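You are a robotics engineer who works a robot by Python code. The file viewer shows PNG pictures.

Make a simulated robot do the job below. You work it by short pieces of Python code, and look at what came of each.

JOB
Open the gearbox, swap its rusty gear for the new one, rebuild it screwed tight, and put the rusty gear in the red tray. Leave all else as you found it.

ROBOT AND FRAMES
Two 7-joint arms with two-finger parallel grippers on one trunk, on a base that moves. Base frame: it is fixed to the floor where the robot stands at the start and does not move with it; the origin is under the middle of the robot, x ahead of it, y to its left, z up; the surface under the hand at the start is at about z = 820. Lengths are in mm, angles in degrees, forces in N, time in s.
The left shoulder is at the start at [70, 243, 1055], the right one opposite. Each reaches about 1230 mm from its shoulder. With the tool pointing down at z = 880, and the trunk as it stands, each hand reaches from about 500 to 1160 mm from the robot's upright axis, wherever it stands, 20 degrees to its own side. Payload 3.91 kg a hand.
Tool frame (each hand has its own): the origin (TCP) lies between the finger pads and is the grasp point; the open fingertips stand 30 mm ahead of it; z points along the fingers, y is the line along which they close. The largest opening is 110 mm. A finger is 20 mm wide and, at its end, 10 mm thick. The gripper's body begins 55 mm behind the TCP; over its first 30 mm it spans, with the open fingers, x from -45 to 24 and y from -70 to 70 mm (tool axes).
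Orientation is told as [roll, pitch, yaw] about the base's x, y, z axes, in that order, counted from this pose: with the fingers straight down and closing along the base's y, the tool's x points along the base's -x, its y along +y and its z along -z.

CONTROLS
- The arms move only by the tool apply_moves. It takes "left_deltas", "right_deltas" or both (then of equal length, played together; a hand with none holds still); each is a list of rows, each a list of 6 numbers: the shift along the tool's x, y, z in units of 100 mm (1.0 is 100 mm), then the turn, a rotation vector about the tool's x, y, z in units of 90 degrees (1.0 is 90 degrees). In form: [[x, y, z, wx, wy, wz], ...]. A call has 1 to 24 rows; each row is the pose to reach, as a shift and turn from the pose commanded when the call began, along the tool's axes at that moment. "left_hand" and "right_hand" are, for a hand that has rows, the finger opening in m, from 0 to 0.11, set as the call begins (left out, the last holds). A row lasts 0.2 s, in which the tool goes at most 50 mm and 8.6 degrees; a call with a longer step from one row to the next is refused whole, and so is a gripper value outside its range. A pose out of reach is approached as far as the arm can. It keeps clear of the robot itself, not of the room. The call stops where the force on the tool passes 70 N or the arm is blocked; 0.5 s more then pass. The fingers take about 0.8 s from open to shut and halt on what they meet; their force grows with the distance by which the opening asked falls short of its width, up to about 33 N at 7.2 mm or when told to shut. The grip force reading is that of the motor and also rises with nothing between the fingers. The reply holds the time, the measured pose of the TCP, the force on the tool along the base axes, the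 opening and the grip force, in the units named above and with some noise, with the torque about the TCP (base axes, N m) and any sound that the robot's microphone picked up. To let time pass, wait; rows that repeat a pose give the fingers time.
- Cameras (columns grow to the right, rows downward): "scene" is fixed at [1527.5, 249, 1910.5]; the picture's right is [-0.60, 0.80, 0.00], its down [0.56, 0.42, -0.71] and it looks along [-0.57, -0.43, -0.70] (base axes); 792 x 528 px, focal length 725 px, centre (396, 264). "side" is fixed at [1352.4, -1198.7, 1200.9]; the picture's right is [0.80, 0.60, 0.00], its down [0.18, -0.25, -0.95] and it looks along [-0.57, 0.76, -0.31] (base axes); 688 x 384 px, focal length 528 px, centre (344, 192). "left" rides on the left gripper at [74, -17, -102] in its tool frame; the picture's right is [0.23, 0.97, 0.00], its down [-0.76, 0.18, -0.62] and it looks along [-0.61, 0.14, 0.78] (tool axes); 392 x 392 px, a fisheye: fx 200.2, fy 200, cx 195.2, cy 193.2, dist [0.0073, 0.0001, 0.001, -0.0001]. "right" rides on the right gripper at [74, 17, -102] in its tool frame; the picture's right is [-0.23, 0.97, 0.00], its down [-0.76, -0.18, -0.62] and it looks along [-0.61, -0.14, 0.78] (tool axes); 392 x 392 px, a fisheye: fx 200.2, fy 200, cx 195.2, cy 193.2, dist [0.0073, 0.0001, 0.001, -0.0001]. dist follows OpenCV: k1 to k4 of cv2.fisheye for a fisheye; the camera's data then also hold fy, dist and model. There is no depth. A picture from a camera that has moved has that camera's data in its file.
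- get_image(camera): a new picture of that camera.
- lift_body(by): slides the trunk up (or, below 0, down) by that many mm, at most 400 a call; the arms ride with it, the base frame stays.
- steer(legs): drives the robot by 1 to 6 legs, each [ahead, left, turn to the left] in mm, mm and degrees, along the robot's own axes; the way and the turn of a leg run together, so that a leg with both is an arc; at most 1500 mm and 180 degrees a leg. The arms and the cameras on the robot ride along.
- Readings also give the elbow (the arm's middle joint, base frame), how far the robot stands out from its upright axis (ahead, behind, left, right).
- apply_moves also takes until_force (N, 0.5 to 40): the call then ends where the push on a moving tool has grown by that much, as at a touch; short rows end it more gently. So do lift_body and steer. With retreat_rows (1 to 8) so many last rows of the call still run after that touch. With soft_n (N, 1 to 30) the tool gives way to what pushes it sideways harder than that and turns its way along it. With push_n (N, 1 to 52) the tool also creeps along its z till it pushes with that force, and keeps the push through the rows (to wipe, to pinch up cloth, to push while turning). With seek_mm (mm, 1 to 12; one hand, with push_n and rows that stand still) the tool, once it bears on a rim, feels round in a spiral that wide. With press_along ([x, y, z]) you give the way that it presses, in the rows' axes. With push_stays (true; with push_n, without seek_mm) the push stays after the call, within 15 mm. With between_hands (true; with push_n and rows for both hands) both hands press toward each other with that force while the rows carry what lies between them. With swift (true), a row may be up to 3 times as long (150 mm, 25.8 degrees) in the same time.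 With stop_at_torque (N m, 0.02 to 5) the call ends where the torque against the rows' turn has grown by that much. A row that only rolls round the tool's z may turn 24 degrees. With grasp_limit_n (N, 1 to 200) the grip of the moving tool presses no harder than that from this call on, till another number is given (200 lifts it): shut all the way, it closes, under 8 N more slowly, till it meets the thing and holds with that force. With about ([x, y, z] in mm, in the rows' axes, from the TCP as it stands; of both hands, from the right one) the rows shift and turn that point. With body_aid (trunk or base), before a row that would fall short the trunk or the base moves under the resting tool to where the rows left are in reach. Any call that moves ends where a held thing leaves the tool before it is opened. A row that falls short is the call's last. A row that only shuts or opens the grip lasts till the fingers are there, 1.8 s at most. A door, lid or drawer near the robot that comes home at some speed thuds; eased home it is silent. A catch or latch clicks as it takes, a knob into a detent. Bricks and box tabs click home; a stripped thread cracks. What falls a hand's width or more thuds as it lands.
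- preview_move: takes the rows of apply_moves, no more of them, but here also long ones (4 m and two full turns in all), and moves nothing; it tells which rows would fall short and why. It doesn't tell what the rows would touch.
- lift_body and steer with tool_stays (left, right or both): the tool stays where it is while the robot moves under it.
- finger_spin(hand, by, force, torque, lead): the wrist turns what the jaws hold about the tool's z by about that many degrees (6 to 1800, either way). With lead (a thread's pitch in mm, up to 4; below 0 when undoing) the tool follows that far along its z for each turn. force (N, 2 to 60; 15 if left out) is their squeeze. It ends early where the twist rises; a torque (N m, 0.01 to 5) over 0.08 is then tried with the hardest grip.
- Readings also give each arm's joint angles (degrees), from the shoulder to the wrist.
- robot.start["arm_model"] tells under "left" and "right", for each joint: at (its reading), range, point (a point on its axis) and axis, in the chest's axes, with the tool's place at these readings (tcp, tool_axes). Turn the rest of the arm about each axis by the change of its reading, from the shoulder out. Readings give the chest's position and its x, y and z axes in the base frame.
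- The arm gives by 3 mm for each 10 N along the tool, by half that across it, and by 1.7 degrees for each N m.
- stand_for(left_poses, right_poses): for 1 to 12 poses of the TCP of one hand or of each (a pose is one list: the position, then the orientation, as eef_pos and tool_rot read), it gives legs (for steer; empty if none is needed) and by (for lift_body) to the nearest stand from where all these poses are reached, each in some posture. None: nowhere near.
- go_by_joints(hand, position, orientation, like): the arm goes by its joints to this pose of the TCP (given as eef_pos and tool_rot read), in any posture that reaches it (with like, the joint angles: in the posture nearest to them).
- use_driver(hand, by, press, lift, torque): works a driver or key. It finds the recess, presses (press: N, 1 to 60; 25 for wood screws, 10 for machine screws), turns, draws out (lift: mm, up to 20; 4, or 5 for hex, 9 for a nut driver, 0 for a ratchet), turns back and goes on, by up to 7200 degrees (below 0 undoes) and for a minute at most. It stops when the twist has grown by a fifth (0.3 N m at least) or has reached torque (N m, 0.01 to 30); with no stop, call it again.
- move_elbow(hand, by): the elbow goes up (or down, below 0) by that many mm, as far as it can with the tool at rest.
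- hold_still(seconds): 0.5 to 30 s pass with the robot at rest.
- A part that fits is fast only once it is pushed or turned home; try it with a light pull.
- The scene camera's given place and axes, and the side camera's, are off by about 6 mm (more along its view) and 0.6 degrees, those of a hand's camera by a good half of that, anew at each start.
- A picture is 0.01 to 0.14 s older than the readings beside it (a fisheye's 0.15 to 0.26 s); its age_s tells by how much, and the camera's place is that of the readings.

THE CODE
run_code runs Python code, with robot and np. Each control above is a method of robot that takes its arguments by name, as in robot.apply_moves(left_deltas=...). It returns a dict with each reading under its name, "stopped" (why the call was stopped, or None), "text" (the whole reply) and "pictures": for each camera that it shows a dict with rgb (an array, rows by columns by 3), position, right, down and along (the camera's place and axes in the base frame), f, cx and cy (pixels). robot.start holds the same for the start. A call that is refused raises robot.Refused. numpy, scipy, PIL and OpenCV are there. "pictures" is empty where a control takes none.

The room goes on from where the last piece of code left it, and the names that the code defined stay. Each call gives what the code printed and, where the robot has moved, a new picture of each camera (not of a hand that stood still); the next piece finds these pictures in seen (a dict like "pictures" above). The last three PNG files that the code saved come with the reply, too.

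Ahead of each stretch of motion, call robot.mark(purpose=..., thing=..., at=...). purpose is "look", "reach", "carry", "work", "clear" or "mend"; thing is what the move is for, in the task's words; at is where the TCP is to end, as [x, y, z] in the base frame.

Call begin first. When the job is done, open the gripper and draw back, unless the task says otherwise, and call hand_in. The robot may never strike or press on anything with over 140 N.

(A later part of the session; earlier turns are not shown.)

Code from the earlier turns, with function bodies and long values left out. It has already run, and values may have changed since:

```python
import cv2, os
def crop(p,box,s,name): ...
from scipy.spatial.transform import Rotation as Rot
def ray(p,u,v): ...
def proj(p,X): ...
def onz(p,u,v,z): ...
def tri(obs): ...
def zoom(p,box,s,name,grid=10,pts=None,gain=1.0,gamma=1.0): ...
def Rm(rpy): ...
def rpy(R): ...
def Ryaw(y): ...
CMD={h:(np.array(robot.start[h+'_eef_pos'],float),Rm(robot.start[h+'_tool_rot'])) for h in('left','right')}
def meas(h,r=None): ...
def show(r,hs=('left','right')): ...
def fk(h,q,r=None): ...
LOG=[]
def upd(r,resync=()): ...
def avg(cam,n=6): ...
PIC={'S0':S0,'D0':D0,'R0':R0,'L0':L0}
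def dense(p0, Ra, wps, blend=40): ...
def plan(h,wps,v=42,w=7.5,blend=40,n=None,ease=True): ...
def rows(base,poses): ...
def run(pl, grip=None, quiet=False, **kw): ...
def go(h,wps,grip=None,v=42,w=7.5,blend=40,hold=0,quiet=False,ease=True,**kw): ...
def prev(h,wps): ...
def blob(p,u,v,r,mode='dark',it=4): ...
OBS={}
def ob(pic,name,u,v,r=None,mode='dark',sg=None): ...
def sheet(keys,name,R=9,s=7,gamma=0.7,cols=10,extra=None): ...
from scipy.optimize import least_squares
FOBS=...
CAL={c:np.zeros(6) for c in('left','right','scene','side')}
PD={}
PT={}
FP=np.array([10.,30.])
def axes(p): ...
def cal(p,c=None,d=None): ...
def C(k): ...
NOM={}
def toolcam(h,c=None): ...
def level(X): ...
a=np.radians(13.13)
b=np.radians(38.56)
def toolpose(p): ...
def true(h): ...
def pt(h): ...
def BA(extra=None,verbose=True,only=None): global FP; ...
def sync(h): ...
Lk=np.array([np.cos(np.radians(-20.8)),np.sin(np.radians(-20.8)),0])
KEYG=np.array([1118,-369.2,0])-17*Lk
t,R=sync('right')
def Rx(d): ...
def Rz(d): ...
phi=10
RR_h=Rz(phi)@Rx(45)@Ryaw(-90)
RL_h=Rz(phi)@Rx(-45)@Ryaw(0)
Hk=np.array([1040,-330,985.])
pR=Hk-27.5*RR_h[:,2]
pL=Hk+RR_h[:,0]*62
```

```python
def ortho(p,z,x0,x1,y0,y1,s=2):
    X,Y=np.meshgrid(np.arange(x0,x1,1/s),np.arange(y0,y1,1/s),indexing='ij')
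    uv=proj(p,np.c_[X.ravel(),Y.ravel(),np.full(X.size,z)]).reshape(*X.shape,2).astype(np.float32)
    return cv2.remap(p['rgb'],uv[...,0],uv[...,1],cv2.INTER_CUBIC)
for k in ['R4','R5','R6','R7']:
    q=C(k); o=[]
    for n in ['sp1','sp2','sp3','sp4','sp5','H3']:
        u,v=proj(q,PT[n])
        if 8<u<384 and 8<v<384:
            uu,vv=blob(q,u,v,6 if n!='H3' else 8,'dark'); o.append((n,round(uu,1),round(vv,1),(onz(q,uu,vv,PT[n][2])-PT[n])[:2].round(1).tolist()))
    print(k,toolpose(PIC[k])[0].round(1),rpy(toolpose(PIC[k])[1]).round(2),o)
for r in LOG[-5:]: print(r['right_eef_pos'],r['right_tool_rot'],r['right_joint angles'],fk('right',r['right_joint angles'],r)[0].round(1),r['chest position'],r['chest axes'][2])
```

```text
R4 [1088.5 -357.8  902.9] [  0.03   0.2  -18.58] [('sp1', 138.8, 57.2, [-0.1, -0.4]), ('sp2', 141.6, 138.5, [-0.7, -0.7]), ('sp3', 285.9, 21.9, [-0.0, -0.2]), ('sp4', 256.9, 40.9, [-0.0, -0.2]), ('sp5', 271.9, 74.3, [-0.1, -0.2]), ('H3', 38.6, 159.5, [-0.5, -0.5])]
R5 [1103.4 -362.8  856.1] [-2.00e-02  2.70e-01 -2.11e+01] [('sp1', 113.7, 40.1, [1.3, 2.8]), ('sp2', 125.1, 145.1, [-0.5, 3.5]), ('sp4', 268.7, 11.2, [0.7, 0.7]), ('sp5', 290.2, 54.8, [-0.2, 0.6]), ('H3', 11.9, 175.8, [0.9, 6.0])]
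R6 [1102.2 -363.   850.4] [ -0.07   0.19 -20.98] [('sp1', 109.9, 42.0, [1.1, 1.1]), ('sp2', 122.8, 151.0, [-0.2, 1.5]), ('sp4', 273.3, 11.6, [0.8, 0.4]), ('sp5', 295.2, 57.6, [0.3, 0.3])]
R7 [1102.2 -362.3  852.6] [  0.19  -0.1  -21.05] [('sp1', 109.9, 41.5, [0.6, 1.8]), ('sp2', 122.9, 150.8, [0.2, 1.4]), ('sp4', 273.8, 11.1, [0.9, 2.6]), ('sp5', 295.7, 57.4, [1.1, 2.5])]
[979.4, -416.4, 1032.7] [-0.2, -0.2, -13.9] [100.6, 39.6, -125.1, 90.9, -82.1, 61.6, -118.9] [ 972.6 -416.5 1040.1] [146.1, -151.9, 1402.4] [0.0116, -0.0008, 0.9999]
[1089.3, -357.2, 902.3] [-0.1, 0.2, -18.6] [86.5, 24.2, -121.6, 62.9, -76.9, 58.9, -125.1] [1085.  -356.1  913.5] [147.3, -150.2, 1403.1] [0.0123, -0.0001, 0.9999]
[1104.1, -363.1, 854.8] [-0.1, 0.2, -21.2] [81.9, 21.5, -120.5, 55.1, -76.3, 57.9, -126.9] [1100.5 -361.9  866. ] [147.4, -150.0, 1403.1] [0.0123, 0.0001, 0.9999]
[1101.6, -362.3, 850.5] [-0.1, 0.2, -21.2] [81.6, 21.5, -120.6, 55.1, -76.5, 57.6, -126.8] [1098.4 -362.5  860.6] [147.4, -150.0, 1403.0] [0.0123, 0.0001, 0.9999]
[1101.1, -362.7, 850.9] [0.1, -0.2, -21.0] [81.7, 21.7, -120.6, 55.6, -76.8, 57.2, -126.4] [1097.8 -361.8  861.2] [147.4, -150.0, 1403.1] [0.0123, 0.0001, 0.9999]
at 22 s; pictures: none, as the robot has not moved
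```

```python
def mixpose(a,b,w=.5):
    return a[0]*(1-w)+b[0]*w, (Rot.from_rotvec(w*Rot.from_matrix(b[1]@a[1].T).as_rotvec())).as_matrix()@a[1]
def setpose(p,t,R):
    h=p['cam']; p['position']=t+R@NOM[h][0]; p['right'],p['down'],p['along']=(R@NOM[h][1]).T
for k,p in PIC.items():
    if p['cam'] in('left','right'): setpose(p,*mixpose(toolpose(p),meas(p['cam'],p['rd'])))
def snap(k,cam,n=5):
    p=avg(cam,n)
    if cam in('left','right'): setpose(p,*mixpose(toolpose(p),meas(cam)))
    PIC[k]=p; return p
def est(h): return mixpose(true(h),meas(h))
def sync(h,w=1.0):
    CMD[h]=mixpose(CMD[h],est(h),w); return CMD[h]
def pt(h):
    t,R=est(h); print('  est',h,t.round(1),rpy(R).round(2),' cmd-est',(CMD[h][0]-t).round(1)); return t,R
def both(wr,wl,grip=None,v=42,w=7.5,**kw):
    a=plan('right',wr,v,w);b=plan('left',wl,v,w);n=max(len(a),len(b))
    return run({'right':plan('right',wr,v,w,n=n),'left':plan('left',wl,v,w,n=n)},grip,**kw)
KEYPOSE=(np.array([1102.0,-362.7,851.0]),Ryaw(-21.0))
CMD['right']=KEYPOSE; sync('left')
robot.mark(purpose='carry',thing='hex key',at=list(pR))
r=both([(KEYPOSE[0]+[0,0,60],KEYPOSE[1]),(pR,RR_h)],[(pL-RL_h[:,2]*85,RL_h)],{'left':36})
snap('R8','right');snap('L8','left');snap('S8','scene');snap('D8','side');pt('right');pt('left')
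prev('left',[(pL-RL_h[:,2]*20,RL_h),(pL,RL_h),(pL+RL_h[:,2]*10,RL_h)])
zoom(PIC['R8'],(90,0,290,230),5,'a.png');zoom(PIC['L8'],(110,60,290,250),6,'b.png')
```

```text
t 25.4 stopped None
  right [1041.9, -351.1, 1003.9] [0.4, 45.0, -79.7] F [-0.7, -0.1, -0.2] M [0.0, 0.03, -0.01] gap 4.2 g 33.0
     q [80.7, 39.0, -103.0, 70.7, -42.2, 59.3, -89.6] elb [636.6, -704.1, 1325.0]
  left [1021.2, -228.2, 1089.6] [-44.9, -0.1, 10.0] F [-0.3, 0.1, 0.3] M [0.02, -0.02, -0.01] gap 36.0 g 0.0
     q [61.8, 23.6, -65.2, 84.0, 84.7, -58.7, 57.6] elb [655.8, 279.1, 1175.5]
  >> ["left joints allow a turn about the tool's z of: [220.0, -120.0]", "right joints allow a turn about the tool's z of: [280.0, -90.0]"]
  est right [1041.3 -351.2 1004.1] [  0.39  44.91 -79.6 ]  cmd-est [2.1 2.  0.3]
  est left [1021.1 -227.9 1089.6] [-44.9   -0.16  10.01]  cmd-est [ 0.8  0.3 -0.6]
every row is in reach
at 25 s; pictures: scene, right, left, side, a.png, b.png
```

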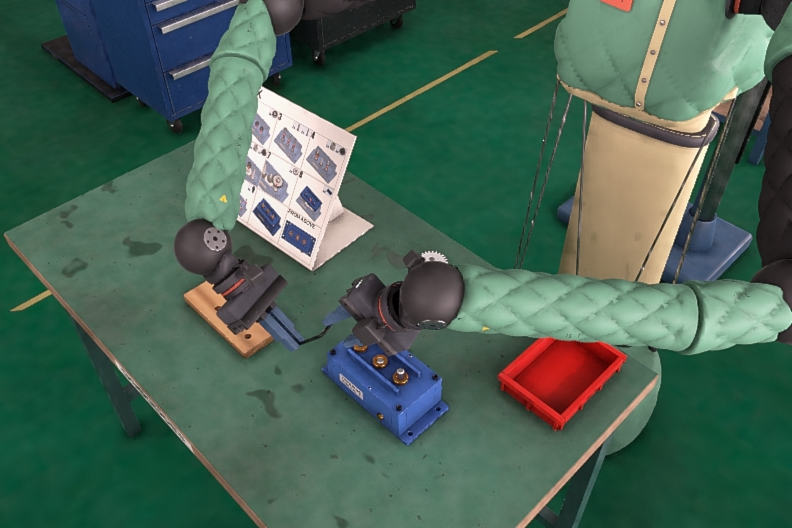

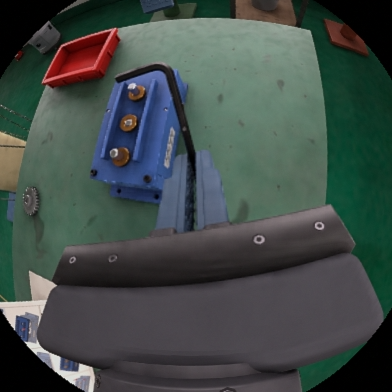

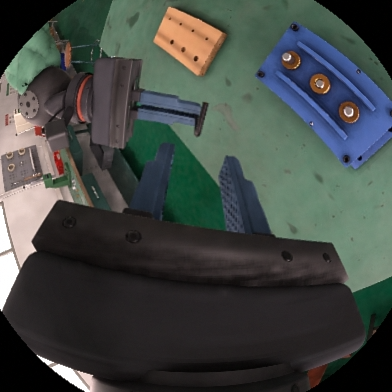

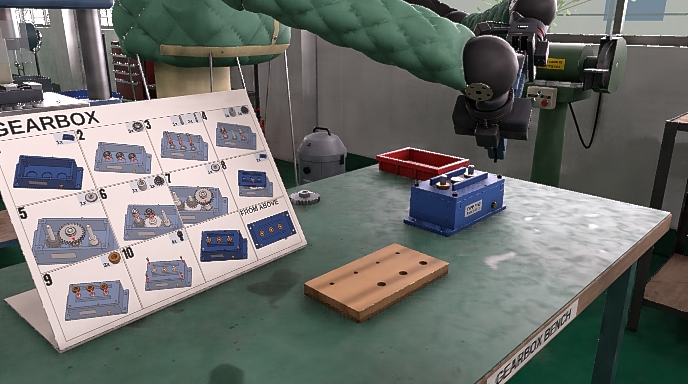

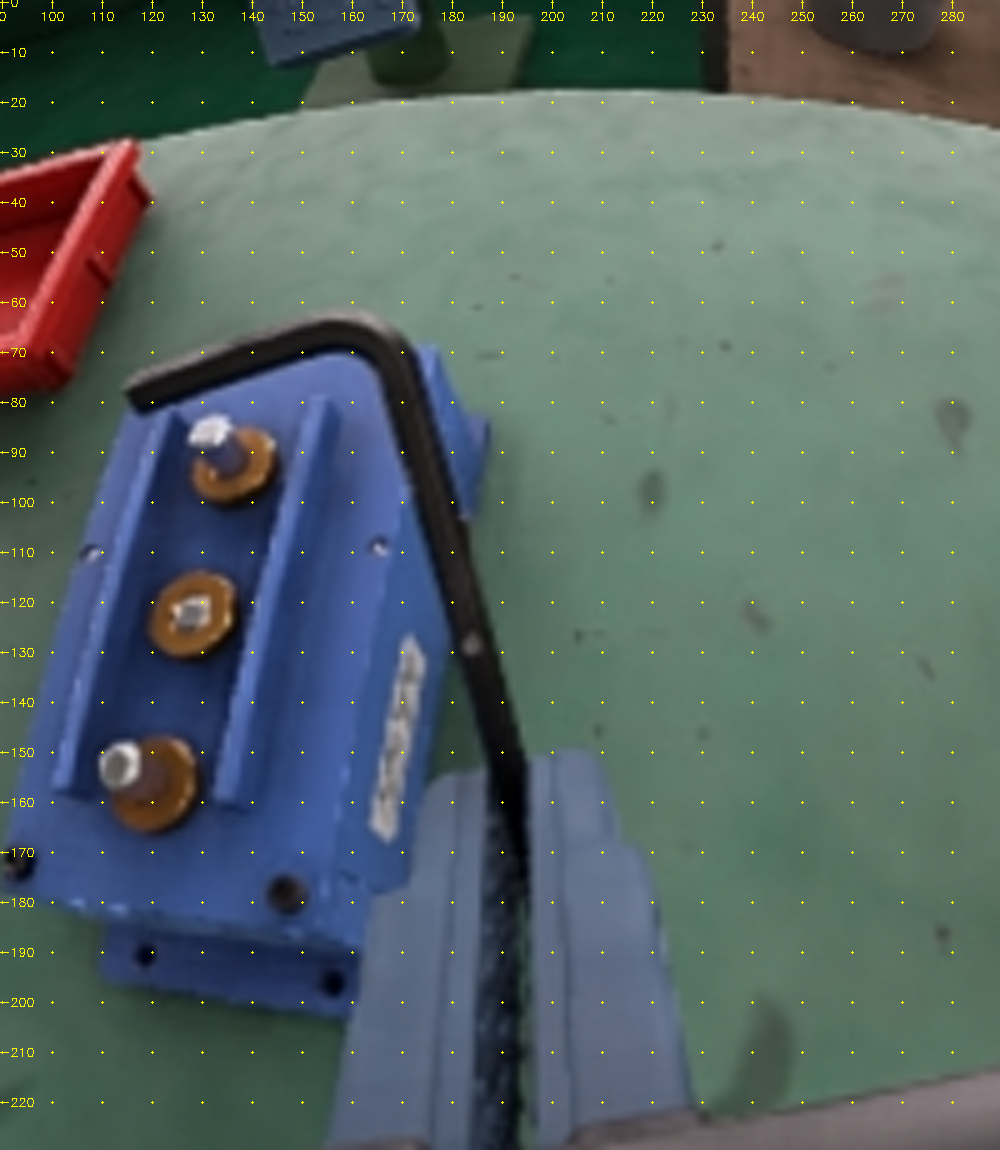

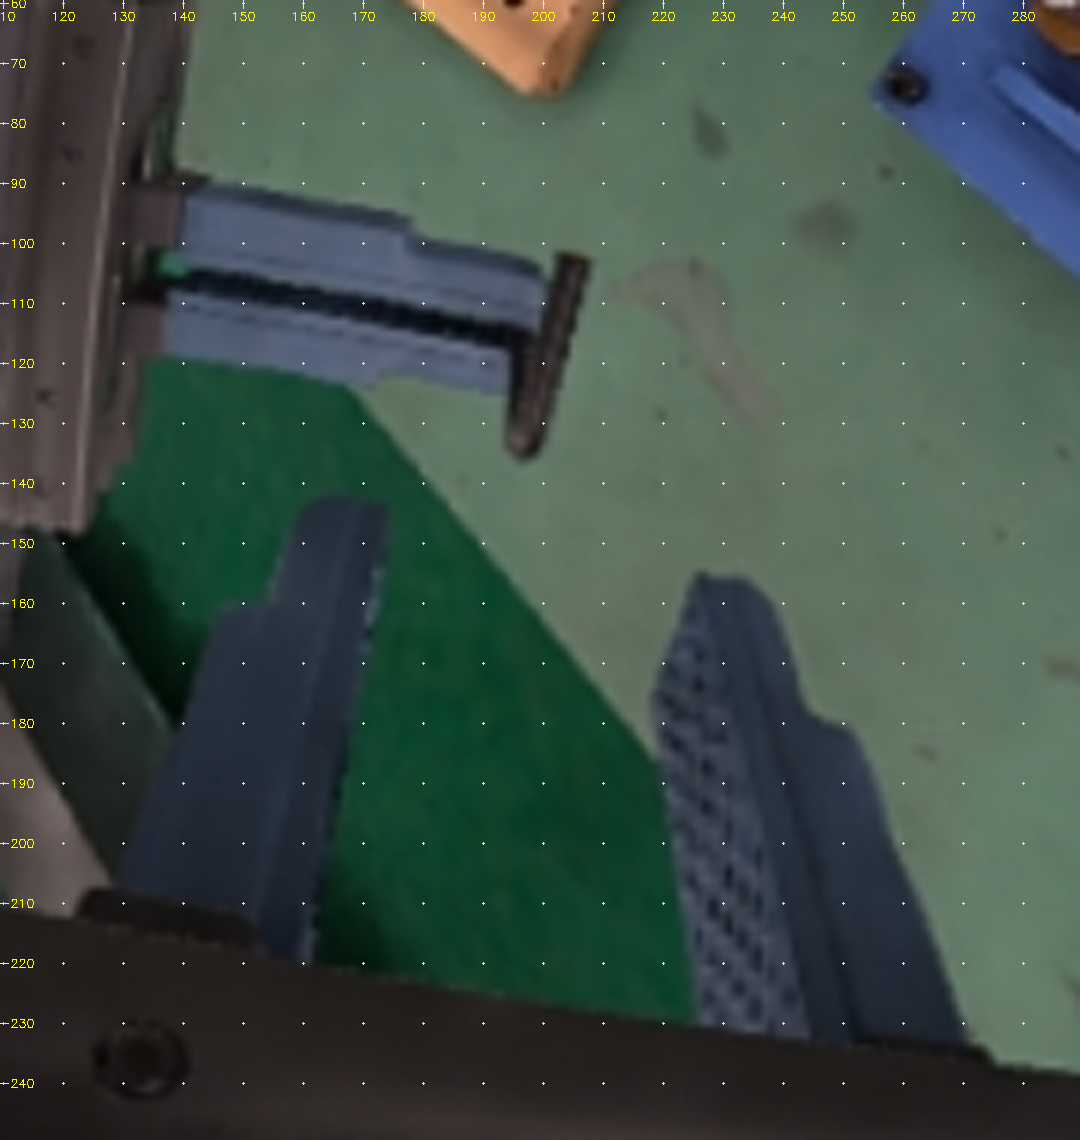

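```python
def cal(p,c=None,d=None):
    c=CAL[p['cam']] if c is None else c
    A=axes(p); q=dict(p); pos=p['position']+A@c[:3]; A2=A@Rot.from_rotvec(np.radians(c[3:])).as_matrix()
    if d is not None:
        t=p['position']-A@NOM[p['cam']][1].T@NOM[p['cam']][0]; D=Rot.from_rotvec(np.radians(d[3:])).as_matrix()
        pos=t+d[:3]+D@(pos-t); A2=D@A2
    q['position']=pos; q['right'],q['down'],q['along']=A2.T
    return q
def TP(k):
    t,R=toolpose(PIC[k]); d=PD.get(k,np.zeros(6)); return t+d[:3],Rot.from_rotvec(np.radians(d[3:])).as_matrix()@R
PSD=np.r_[[.55]*3,[.11]*3]
from scipy.sparse import lil_matrix
def BA(extra=None,verbose=True,only=None):
    global FP
    names=sorted({k[1] for k in OBS}); names=[n for n in names if sum(k[1]==n for k in OBS)>=2]
    pics=sorted({k[0] for k in OBS if PIC[k[0]]['cam'] in('left','right')}); cams=list(CAL)
    for n in names:
        if n not in PT: PT[n]=tri([(C(k[0]),*v[:2]) for k,v in OBS.items() if k[1]==n])[0]
    x0=np.r_[np.ravel([CAL[c] for c in cams]),np.ravel([PD.get(k,np.zeros(6)) for k in pics]),np.ravel([PT[n] for n in names]),FP]
    byp={}
    for k,v in OBS.items():
        if k[1] in names: byp.setdefault(k[0],[]).append((names.index(k[1]),*v))
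    byp={k:np.array(v) for k,v in byp.items()}
    def unp(x):
        a=6*len(cams);b=a+6*len(pics)
        return dict(zip(cams,x[:a].reshape(-1,6))),dict(zip(pics,x[a:b].reshape(-1,6))),x[b:-2].reshape(-1,3),x[-2:]
    def res(x,det=False):
        cc,pd,X,fp=unp(x); o=[];D={}
        for k,a in byp.items():
            q=cal(PIC[k],cc[PIC[k]['cam']],pd.get(k)); e=proj(q,X[a[:,0].astype(int)])-a[:,1:3]
            o.append((e/a[:,3:4]).ravel())
            if det: D.update({(k,names[int(i)]):ee for i,ee in zip(a[:,0],e)})
        tc={h:toolcam(h,cc[h]) for h in('left','right')}
        for k,h,sx,sy,g,u,v,sg in FOBS:
            e=proj(tc[h],[sx*fp[0],sy*g/2,fp[1]])-[u,v]; o.append(e/sg)
            if det: D[(k,'f%d%d'%(sx,sy))]=e
        for c in cams: o.append(cc[c]/(np.r_[[2.5]*3,[.35]*3] if c in('left','right') else np.r_[6,6,12,[.6]*3]))
        for k in pics: o.append(pd[k]/PSD)
        o.append((fp-[10,30])/.5)
        if extra: o.append(np.ravel(extra(dict(zip(names,X)))))
        return D if det else np.concatenate(o)
    s=least_squares(res,x0,loss='soft_l1',f_scale=1.5,x_scale='jac',max_nfev=30)
    cc,pd,X,FP=unp(s.x); CAL.update(cc);PD.update(pd);PT.update(dict(zip(names,X)))
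    sd=np.sqrt(np.diag(np.linalg.pinv(s.jac.T@s.jac))); sc,_,sX,_=unp(sd)
    if verbose:
        print('cost',round(s.cost,1),'n',len(s.fun)-len(x0),'FP',FP.round(1))
        for c in cams: print(c,cc[c].round(2),sc[c].round(2))
        for n,x,e in zip(names,X,sX):
            if only is None or n in only: print(' ',n,x.round(1),e.round(1))
        print({k:e.round(1).tolist() for k,e in res(s.x,True).items() if np.abs(e).max()>0.8})
SPEC={'h':(4,'darkr',.25),'H':(7.5,'darkr',.25),'sp':(2.6,'dark',.35),'s':(5.6,'darkb',.35),'f':(4,'darkb',.35),'b':(13.5,'orange',.3)}
def auto(k,names,off=(0,0)):
    q=C(k);new=[]
    for n in names:
        rad,mode,sg=SPEC['sp' if n.startswith('sp') else n[0]]
        u,v=proj(q,PT[n])+off; r=rad*q['f']/np.linalg.norm(PT[n]-q['position'])*1.12+1.6
        if r<u<391-r and r<v<391-r and np.hypot(u-195,v-193)<222-r: ob(k,n,u,v,r,mode,sg); new.append((k,n))
    return new
def level(X):
    o=[]
    for grp in(['h1','h2','h3','h4','H1','H2','H3'],['sA','sB','sC','sD'],['t1','t3'],['fA','fB','fC','fD'],['b1','b2','b3']):
        z=np.array([X[n][2] for n in grp if n in X]); o+=list((z-z.mean())/.15) if len(z) else []
    o+=[(X[n][2]-820.2)/.3 for n in X if n.startswith('sp')]
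    return o
OBS.pop(('R1','sB'))
PT['fA']=PT['fB']+PT['fD']-PT['fC']
new=auto('R8',['sB','sp3','sp4','sp5','fA','fB'])+auto('L8',['sA','sB','sC','h1','h2','h3','h4','H1','H2','H3','sp1'])
new+=auto('R6',['sp1','sp2','sp4','sp5'])+auto('R5',['sp1','sp2','sp4','sp5','H3'])
ob('R8','t1',112.8,152.6);ob('R8','t3',131.5,85.5);ob('R8','t2',127.3,122.2);ob('R6','kl',200.8,183);ob('R6','ks',118.7,79.7)
FOBS+=[('L8','left',1,-1,36,173.7,143.7,.7),('L8','left',1,1,36,225.5,155.3,.7),('L8','left',-1,1,36,218.2,177,1.2),('R6','right',1,1,22.1,207.7,149,.7),('R6','right',1,-1,22.1,176,155.7,.7)]
sheet(new,'a.png',R=10,s=6)
zoom(PIC['L8'],(245,10,392,175),7,'b.png',pts=[proj(C('L8'),PT[n]) for n in('t1','t2','t3')])
```

```text
at 25 s; pictures: a.png, b.png
```

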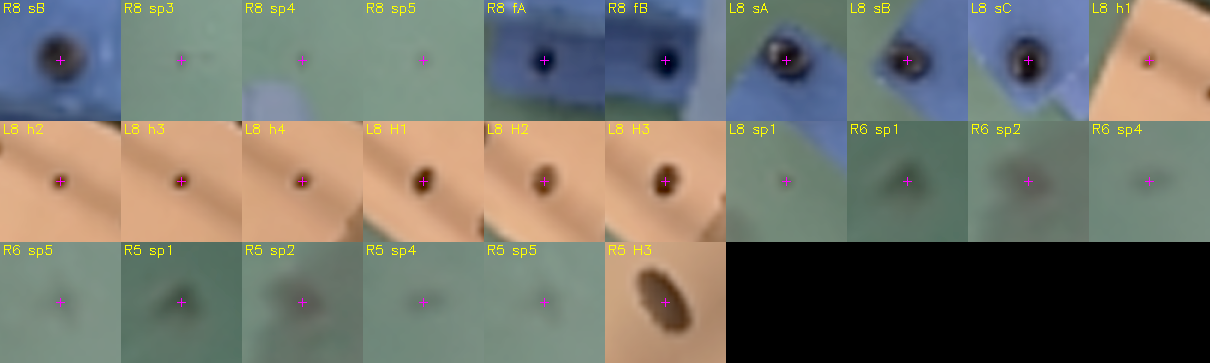

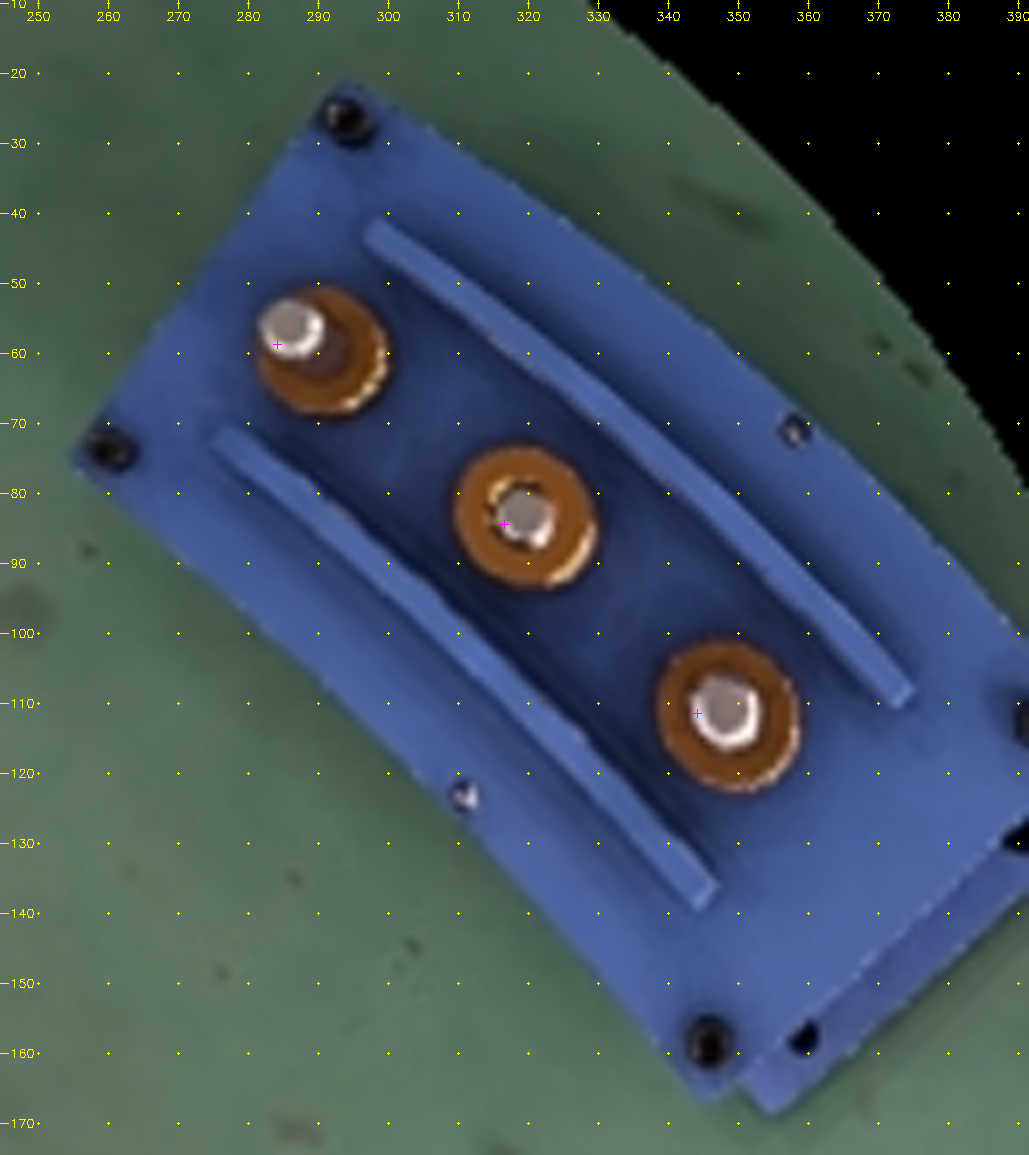

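```python
ob('L8','t1',285.9,56.1);ob('L8','t2',319.4,83);ob('L8','t3',348,110.6)
auto('L8',['sp3','sp4','sp5'],off=(2,-1)); ob('L8','sA',294.2,26.3,sg=.4)
for k,lst in {'L8':[(290.7,59.5),(319.7,83.3),(348.7,111.8)],'S0':[(360.3,344.3),(379.7,360.7),(400,377.3)],'R3':[(270.5,38.5),(308,34.2),(340.3,32.7)],'R8':[(120.2,156.2),(128,122.5),(136.3,93)]}.items():
    for i,uv in enumerate(lst): ob(k,'b%d'%(i+1),*uv,sg=.5)
BA(level)
tcR=toolcam('right');tcL=toolcam('left')
# key in right tool frame (plane z=27.3)
kp=[onz(tcR,*uv,27.3) for uv in [(191,151),(184,128.5),(176.5,101),(170.3,79),(116,78.3),(135,71.3),(150,66.5)]]
print(np.round(kp,1))
tR,RR=TP('R8');tL,RL=TP('L8')
for nm,uv,X in [('short tip',(204.7,102.3),kp[4])]:
    W=tR+RR@X; print(nm,proj(C('L8'),W),uv, RL.T@(W-tL))
    print(tri([(C('R8'),116,78.3),(C('L8'),*uv)]), RR.T@(tri([(C('R8'),116,78.3),(C('L8'),*uv)])[0]-tR))
print([ (RL.T@(tR+RR@x-tL)).round(1) for x in kp])
zoom(PIC['L8'],(160,80,240,160),10,'a.png',pts=[proj(C('L8'),tR+RR@x) for x in kp],gamma=.7)
```

```text
cost 58.0 n 268 FP [ 9.8 29.2]
left [-0.76  1.53  6.01  0.22 -0.2  -0.03] [0.61 0.57 0.99 0.11 0.11 0.1 ]
right [-0.85 -0.37  0.77 -0.17  0.45  0.29] [0.36 0.47 0.56 0.11 0.09 0.11]
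scene [ 0.42  2.31 -0.36 -0.23 -0.32  0.01] [3.54 3.76 2.71 0.16 0.15 0.12]
side [-1.4  -1.51  2.19 -0.23  0.19 -0.12] [2.68 2.73 2.79 0.17 0.16 0.17]
  H1 [ 985.8 -610.8  837. ] [0.7 0.7 0.6]
  H2 [ 993.1 -561.3  837. ] [0.6 0.7 0.6]
  H3 [1000.6 -512.   837. ] [0.6 0.6 0.6]
  b1 [ 923.1 -294.2  897.3] [0.6 0.6 0.6]
  b2 [ 930.2 -244.8  897.2] [0.6 0.6 0.6]
  b3 [ 937.2 -195.2  897.2] [0.7 0.7 0.6]
  fA [ 883.  -332.9  827.2] [0.7 0.6 0.7]
  fB [ 952.2 -343.2  827.3] [0.6 0.5 0.7]
  fC [ 979.7 -142.4  827.2] [0.7 0.7 0.7]
  fD [ 910.7 -132.4  827.2] [0.7 0.7 0.7]
  g [ 619.  -352.7  839.1] [1.  1.  1.4]
  h1 [ 926.4 -652.5  836.9] [0.8 0.8 0.6]
  h2 [ 934.  -603.   836.9] [0.7 0.7 0.6]
  h3 [ 941.6 -553.7  837. ] [0.7 0.7 0.6]
  h4 [ 949.  -504.3  837. ] [0.6 0.6 0.6]
  kl [1118.6 -368.   822.4] [0.7 0.6 0.8]
  ks [1021.  -365.9  822.6] [0.5 0.5 0.9]
  sA [ 876.3 -313.5  893.9] [0.6 0.5 0.5]
  sB [ 963.1 -325.7  893.9] [0.5 0.5 0.5]
  sC [ 986.3 -162.   893.9] [0.6 0.6 0.5]
  sD [ 898.9 -149.8  893.9] [0.7 0.7 0.5]
  sp1 [ 996.7 -354.9  820.1] [0.5 0.4 0.3]
  sp2 [1061.8 -400.9  820.1] [0.5 0.5 0.3]
  sp3 [1030.  -226.5  820.2] [0.5 0.6 0.3]
  sp4 [1036.3 -260.7  820.2] [0.5 0.5 0.3]
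  sp5 [1069.9 -262.3  820.2] [0.5 0.5 0.3]
  t1 [ 923.2 -294.2  916.7] [0.6 0.5 0.6]
  t2 [ 929.9 -244.8  899. ] [0.6 0.6 0.8]
  t3 [ 937.3 -195.3  916.7] [0.6 0.6 0.6]
{('S0', 'kl'): [-0.9, -0.0], ('R4', 'f1-1'): [1.3, -0.4], ('R4', 'f-1-1'): [1.5, -0.1], ('R4', 'f11'): [-1.0, 0.3], ('R3', 'f11'): [-1.0, 0.7], ('R3', 'f1-1'): [0.3, -1.0], ('R3', 'f-1-1'): [1.3, 0.1], ('L8', 'f1-1'): [1.2, 0.7], ('L8', 'f11'): [-0.9, -0.4], ('L8', 'f-11'): [-1.3, 0.0], ('R6', 'f11'): [-1.2, 0.2], ('R6', 'f1-1'): [0.9, -0.2]}
[[ 11.8   0.1  27.3]
 [ 29.6  -0.4  27.3]
 [ 49.3  -0.3  27.3]
 [ 64.2  -0.2  27.3]
 [ 75.8 -33.2  27.3]
 [ 75.7 -19.9  27.3]
 [ 75.6 -10.   27.3]]
short tip [205.38093876 102.06964314] (204.7, 102.3) [34.82460067 -0.72191283 72.31870218]
(array([ 996.26940449, -285.43809565, 1038.64192234]), [array([ 0.1, -0.1]), array([-0. , -0.1])]) [ 75.77662694 -32.91664159  26.76918293]
[array([  1.3,  -1. , 136.2]), array([  1.9,  -0.9, 118.4]), array([ 1.8, -0.8, 98.7]), array([ 1.8, -0.8, 83.8]), array([34.8, -0.7, 72.3]), array([21.5, -0.7, 72.3]), array([11.7, -0.7, 72.4])]
at 25 s; pictures: a.png
```

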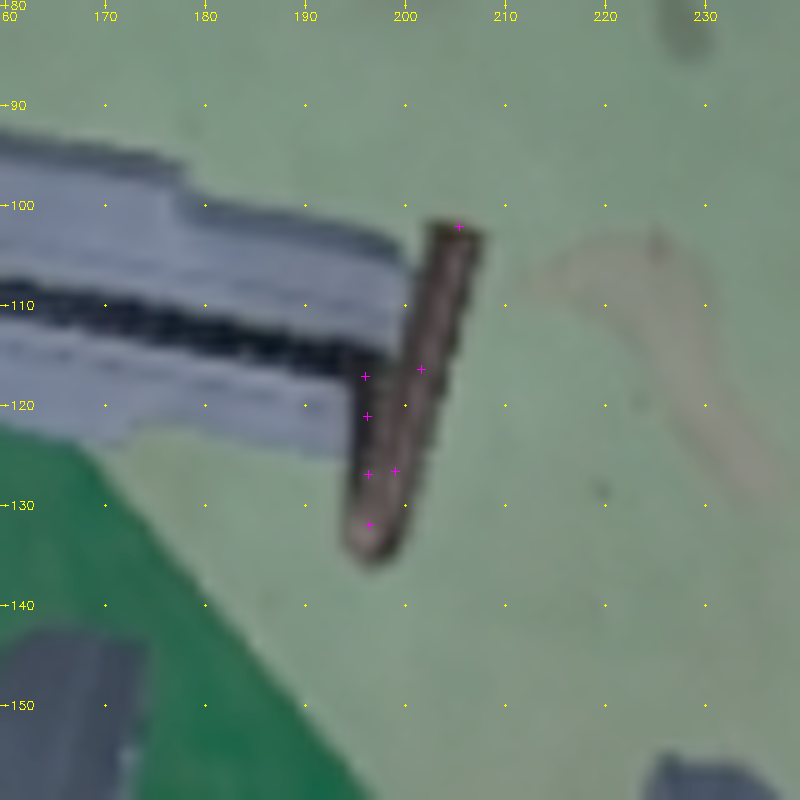

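```python
def rel(h,d,rot=(0,0,0)):
    p,R=CMD[h]; return (p+R@np.array(d,float),R@Rot.from_rotvec(np.radians(rot)).as_matrix())
CMD['left']=TP('L8'); CMD['right']=TP('R8')
tg=rel('left',[1.7,-0.8,86.3])
robot.mark(purpose='reach',thing='hex key',at=list(tg[0]))
r=go('left',[tg],grip=22,v=25)
snap('L9','left');snap('R9','right')
tR,RR=TP('R9');tL,RL=TP('L9')
print([ (RL.T@(tR+RR@x-tL)).round(1) for x in kp])
zoom(PIC['L9'],(130,90,270,250),7,'a.png',pts=[proj(tcL,x) for x in [(0,0,-14),(33,0,-14),(0,0,30),(0,0,55),(0,0,78)]],gamma=.7)
zoom(PIC['R9'],(90,20,250,170),7,'b.png',gamma=.7)
```

```text
t 26.7 stopped None
  left [1029.3, -289.4, 1030.4] [-44.9, -0.1, 10.0] F [0.0, 0.1, 0.1] M [0.02, -0.01, -0.01] gap 21.9 g 0.0
     q [60.3, 17.3, -67.7, 76.8, 82.5, -55.0, 55.7] elb [663.3, 220.8, 1153.7]
  >> ["left joints allow a turn about the tool's z of: [220.0, -120.0]"]
[array([-0.7,  1.7, 49.9]), array([-0.1,  1.7, 32.1]), array([-0.1,  1.8, 12.4]), array([-0.1,  1.9, -2.5]), array([ 32.9,   2. , -13.9]), array([ 19.6,   1.9, -13.9]), array([  9.7,   1.9, -13.9])]
at 27 s; pictures: scene, left, side, a.png, b.png
```

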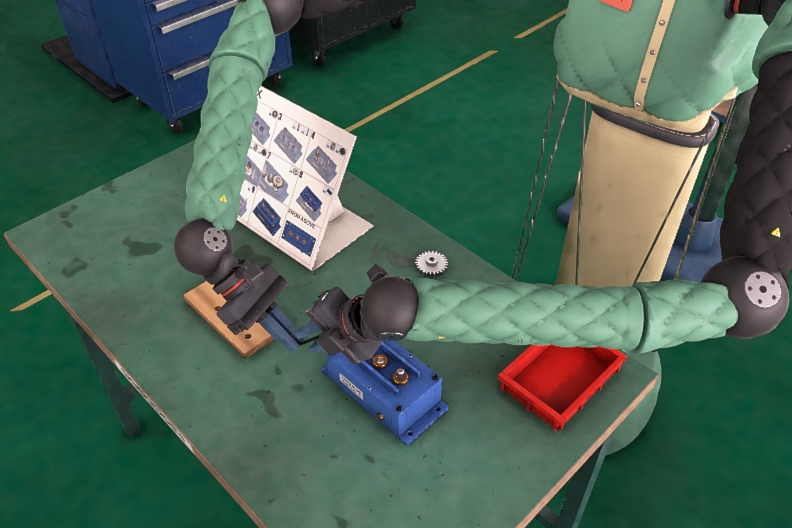

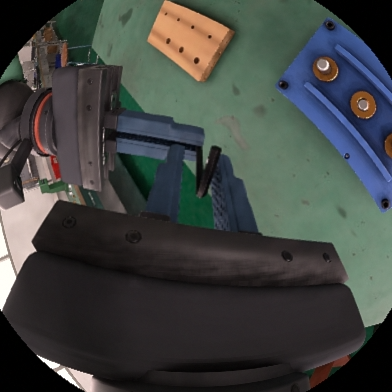

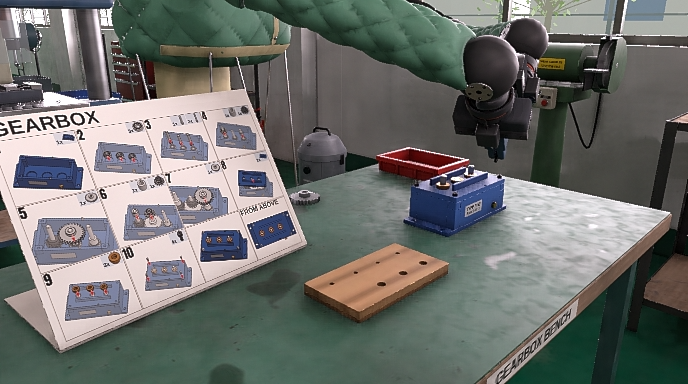

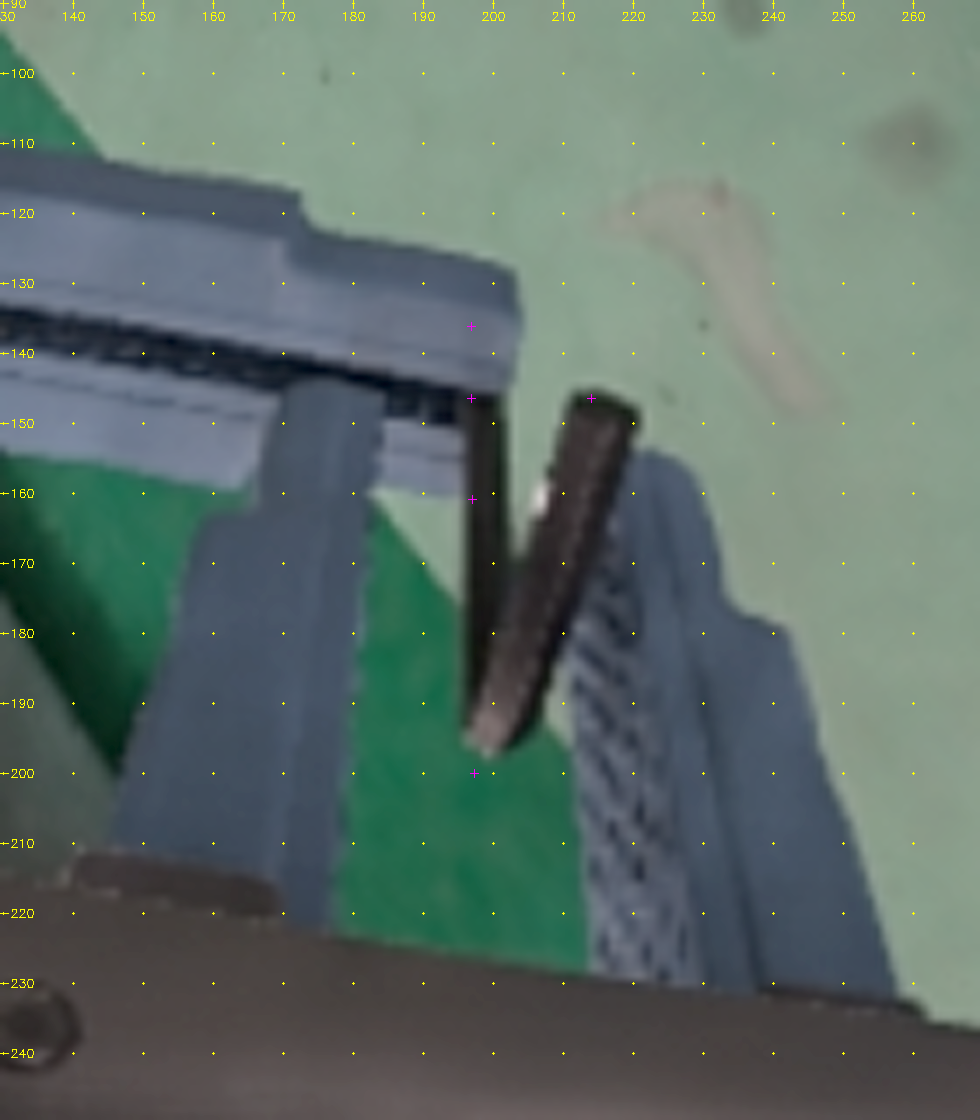

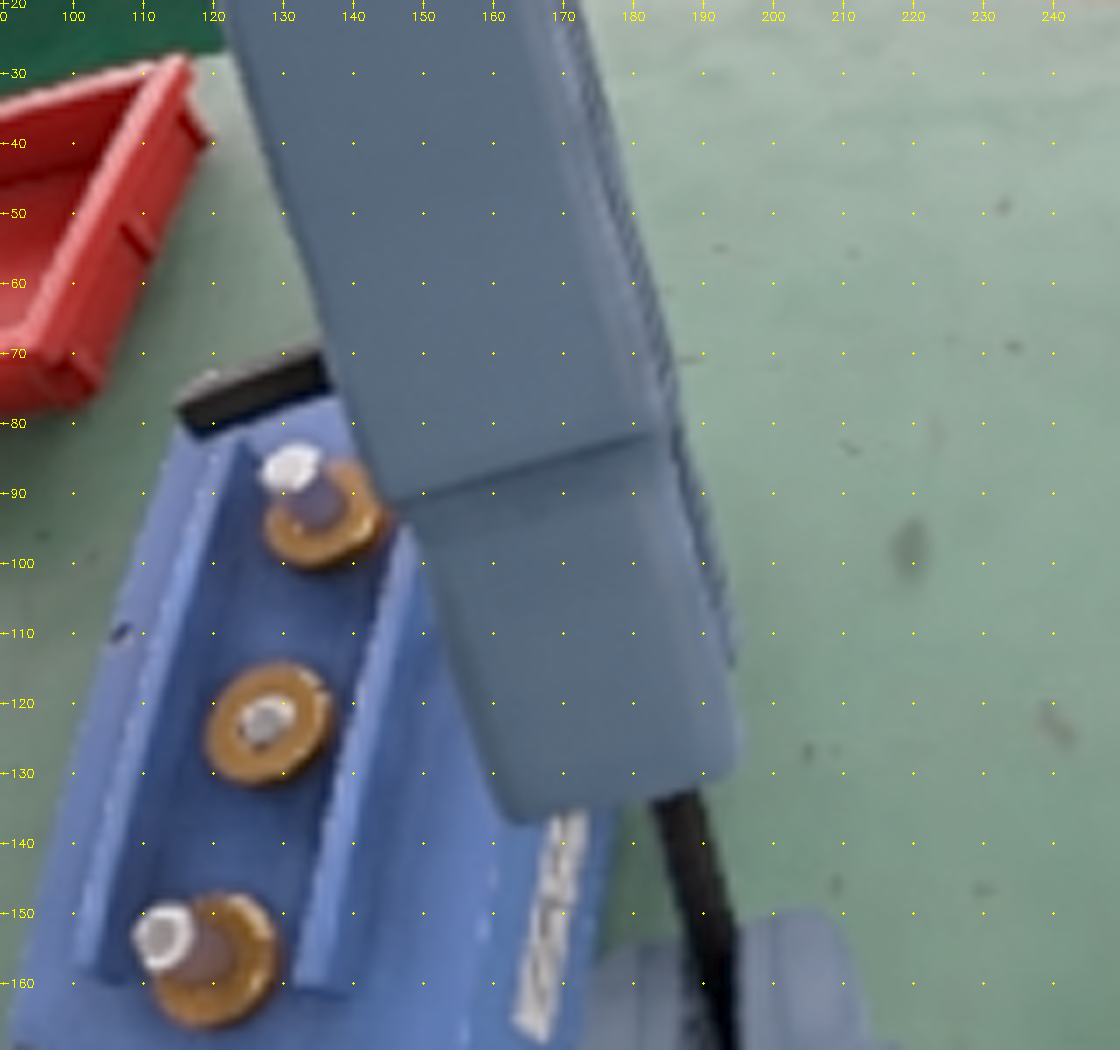

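```python
robot.mark(purpose='reach',thing='hex key',at=list(CMD['left'][0]))
r=run({'left':[rel('left',[0,1.3,0])]*2},{'left':0})
print(r['right_wrist_force'])
robot.mark(purpose='clear',thing='hex key',at=list(rel('right',[0,0,-30])[0]))
r=run({'right':[CMD['right'],rel('right',[0,0,-4]),rel('right',[0,0,-20])]},{'right':24})
show(r,['left'])
snap('L10','left')
zoom(PIC['L10'],(150,100,250,230),8,'a.png',pts=[proj(tcL,x) for x in [(0,0,-14),(33,0,-14),(0,0,30),(0,0,55),(0,0,78)]],gamma=.7)
```

```text
t 27.2 stopped None
  left [1029.3, -289.1, 1027.6] [-44.7, 0.0, 9.8] F [-0.4, 0.0, -0.3] M [0.09, 0.05, -0.05] gap 4.6 g 32.7
     q [60.2, 17.3, -67.7, 76.7, 82.5, -55.1, 55.6] elb [663.3, 220.8, 1153.7]
  >> ["left joints allow a turn about the tool's z of: [220.0, -120.0]"]
[0.9, 1.3, 0.8]
t 28.7 stopped None
  right [1045.1, -364.4, 1017.1] [0.3, 44.9, -79.7] F [-0.2, -0.6, 0.8] M [0.01, 0.0, -0.03] gap 24.6 g 0.0
     q [82.1, 39.7, -103.8, 70.7, -41.3, 60.3, -89.9] elb [634.4, -708.7, 1334.9]
  >> ["right joints allow a turn about the tool's z of: [280.0, -90.0]"]
t 28.7 stopped None
  left [1029.1, -288.8, 1028.0] [-44.8, 0.0, 9.9] F [-0.2, -0.8, 0.3] M [0.0, 0.01, 0.0] gap 4.5 g 33.3
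     q [60.2, 17.3, -67.7, 76.7, 82.6, -55.0, 55.6] elb [661.8, 221.6, 1154.4]
at 29 s; pictures: scene, right, left, side, a.png
```

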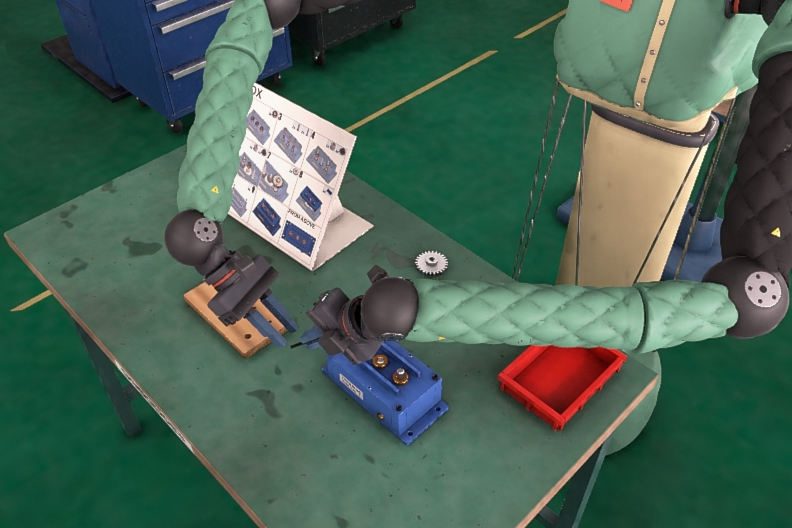

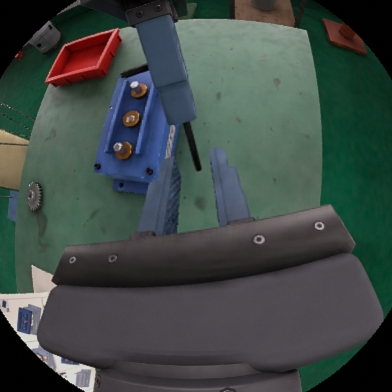

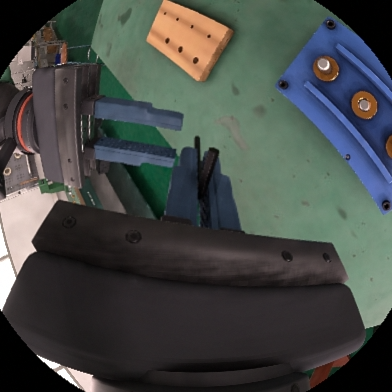

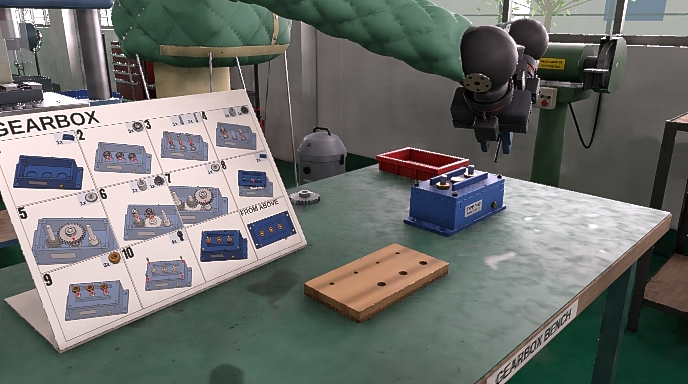

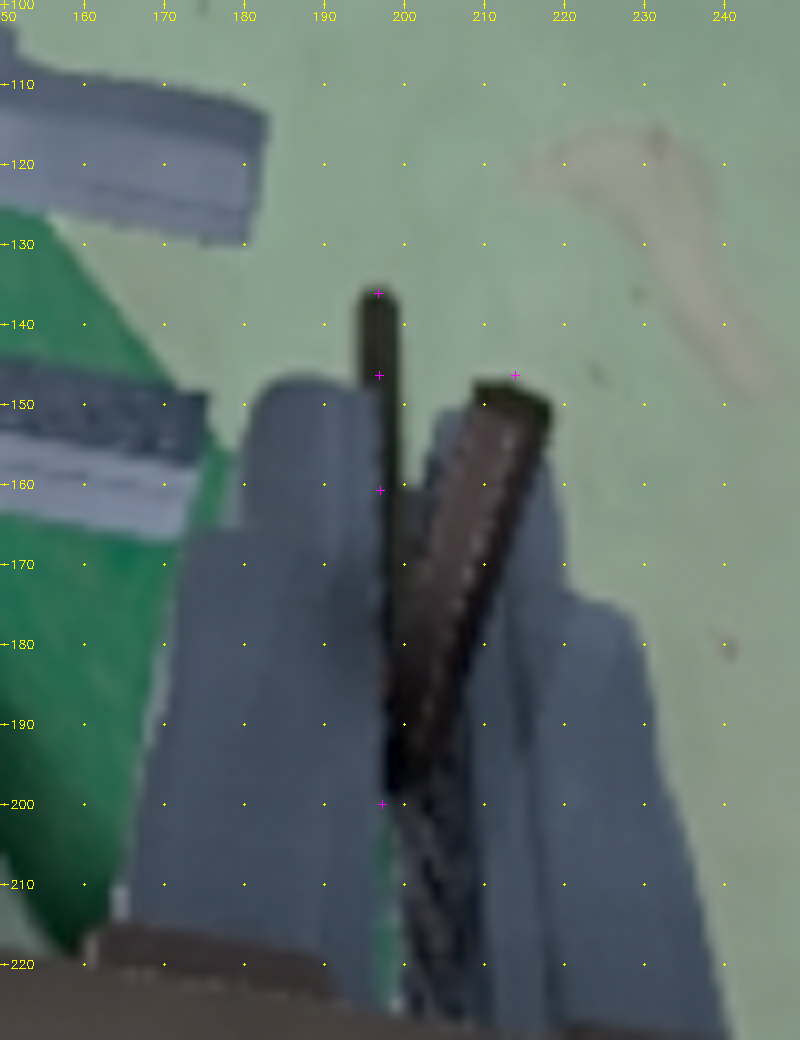

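```python
snap('R10','right')
HANDOVER={'left':est('left'),'right':TP('R9')}
tR,RR=TP('R10');tL,RL=TP('L10')
print(proj(C('R10'),tL+RL@[0,0,78]))
zoom(PIC['R10'],(160,100,240,190),8,'a.png',pts=[proj(C('R10'),tL+RL@x) for x in [(0,0,78),(0,0,55),(0,0,30)]],gamma=.7)
TIP=np.array([0,0,78.]); ZH=897.0; YL=-20
sync('left',.6);sync('right',.6)
tgt=np.r_[PT['sB'][:2],ZH+78+16]
robot.mark(purpose='reach',thing='gearbox screw',at=list(tgt))
r=both([rel('right',[0,0,-50]),([965,-575,1020],Ryaw(-85))],[rel('left',[0,0,-10]),(tgt+[0,0,25],Ryaw(YL)),(tgt,Ryaw(YL))])
snap('L11','left');snap('R11','right');snap('S11','scene');snap('D11','side');pt('left')
zoom(PIC['L11'],(150,90,250,190),9,'b.png',pts=[proj(tcL,TIP),proj(C('L11'),np.r_[PT['sB'][:2],ZH])],gamma=.7)
zoom(PIC['D11'],(420,130,500,210),9,'c.png',gamma=.7)
```

```text
[196.85062374 169.44510068]
t 31.2 stopped None
  right [966.4, -573.6, 1020.9] [-0.1, 0.1, -85.2] F [-1.2, -0.1, 1.0] M [-0.01, -0.02, 0.01] gap 24.6 g 0.0
     q [99.9, 51.0, -124.9, 89.2, -83.1, 62.7, -59.9] elb [562.1, -793.1, 1443.7]
  left [963.3, -325.8, 992.4] [0.0, 0.0, -19.9] F [-0.3, 0.2, -0.4] M [0.0, -0.03, -0.03] gap 4.5 g 33.0
     q [73.6, 6.7, -88.8, 72.7, 74.1, -84.1, 46.6] elb [718.7, 120.3, 1251.7]
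  >> ["left joints allow a turn about the tool's z of: [210.0, -130.0]", "right joints allow a turn about the tool's z of: [230.0, -110.0]"]
  est left [ 963.  -325.6  992.3] [  0.02  -0.04 -19.86]  cmd-est [ 0.1 -0.1 -1.3]
at 31 s; pictures: scene, right, left, side, a.png, b.png, c.png
```

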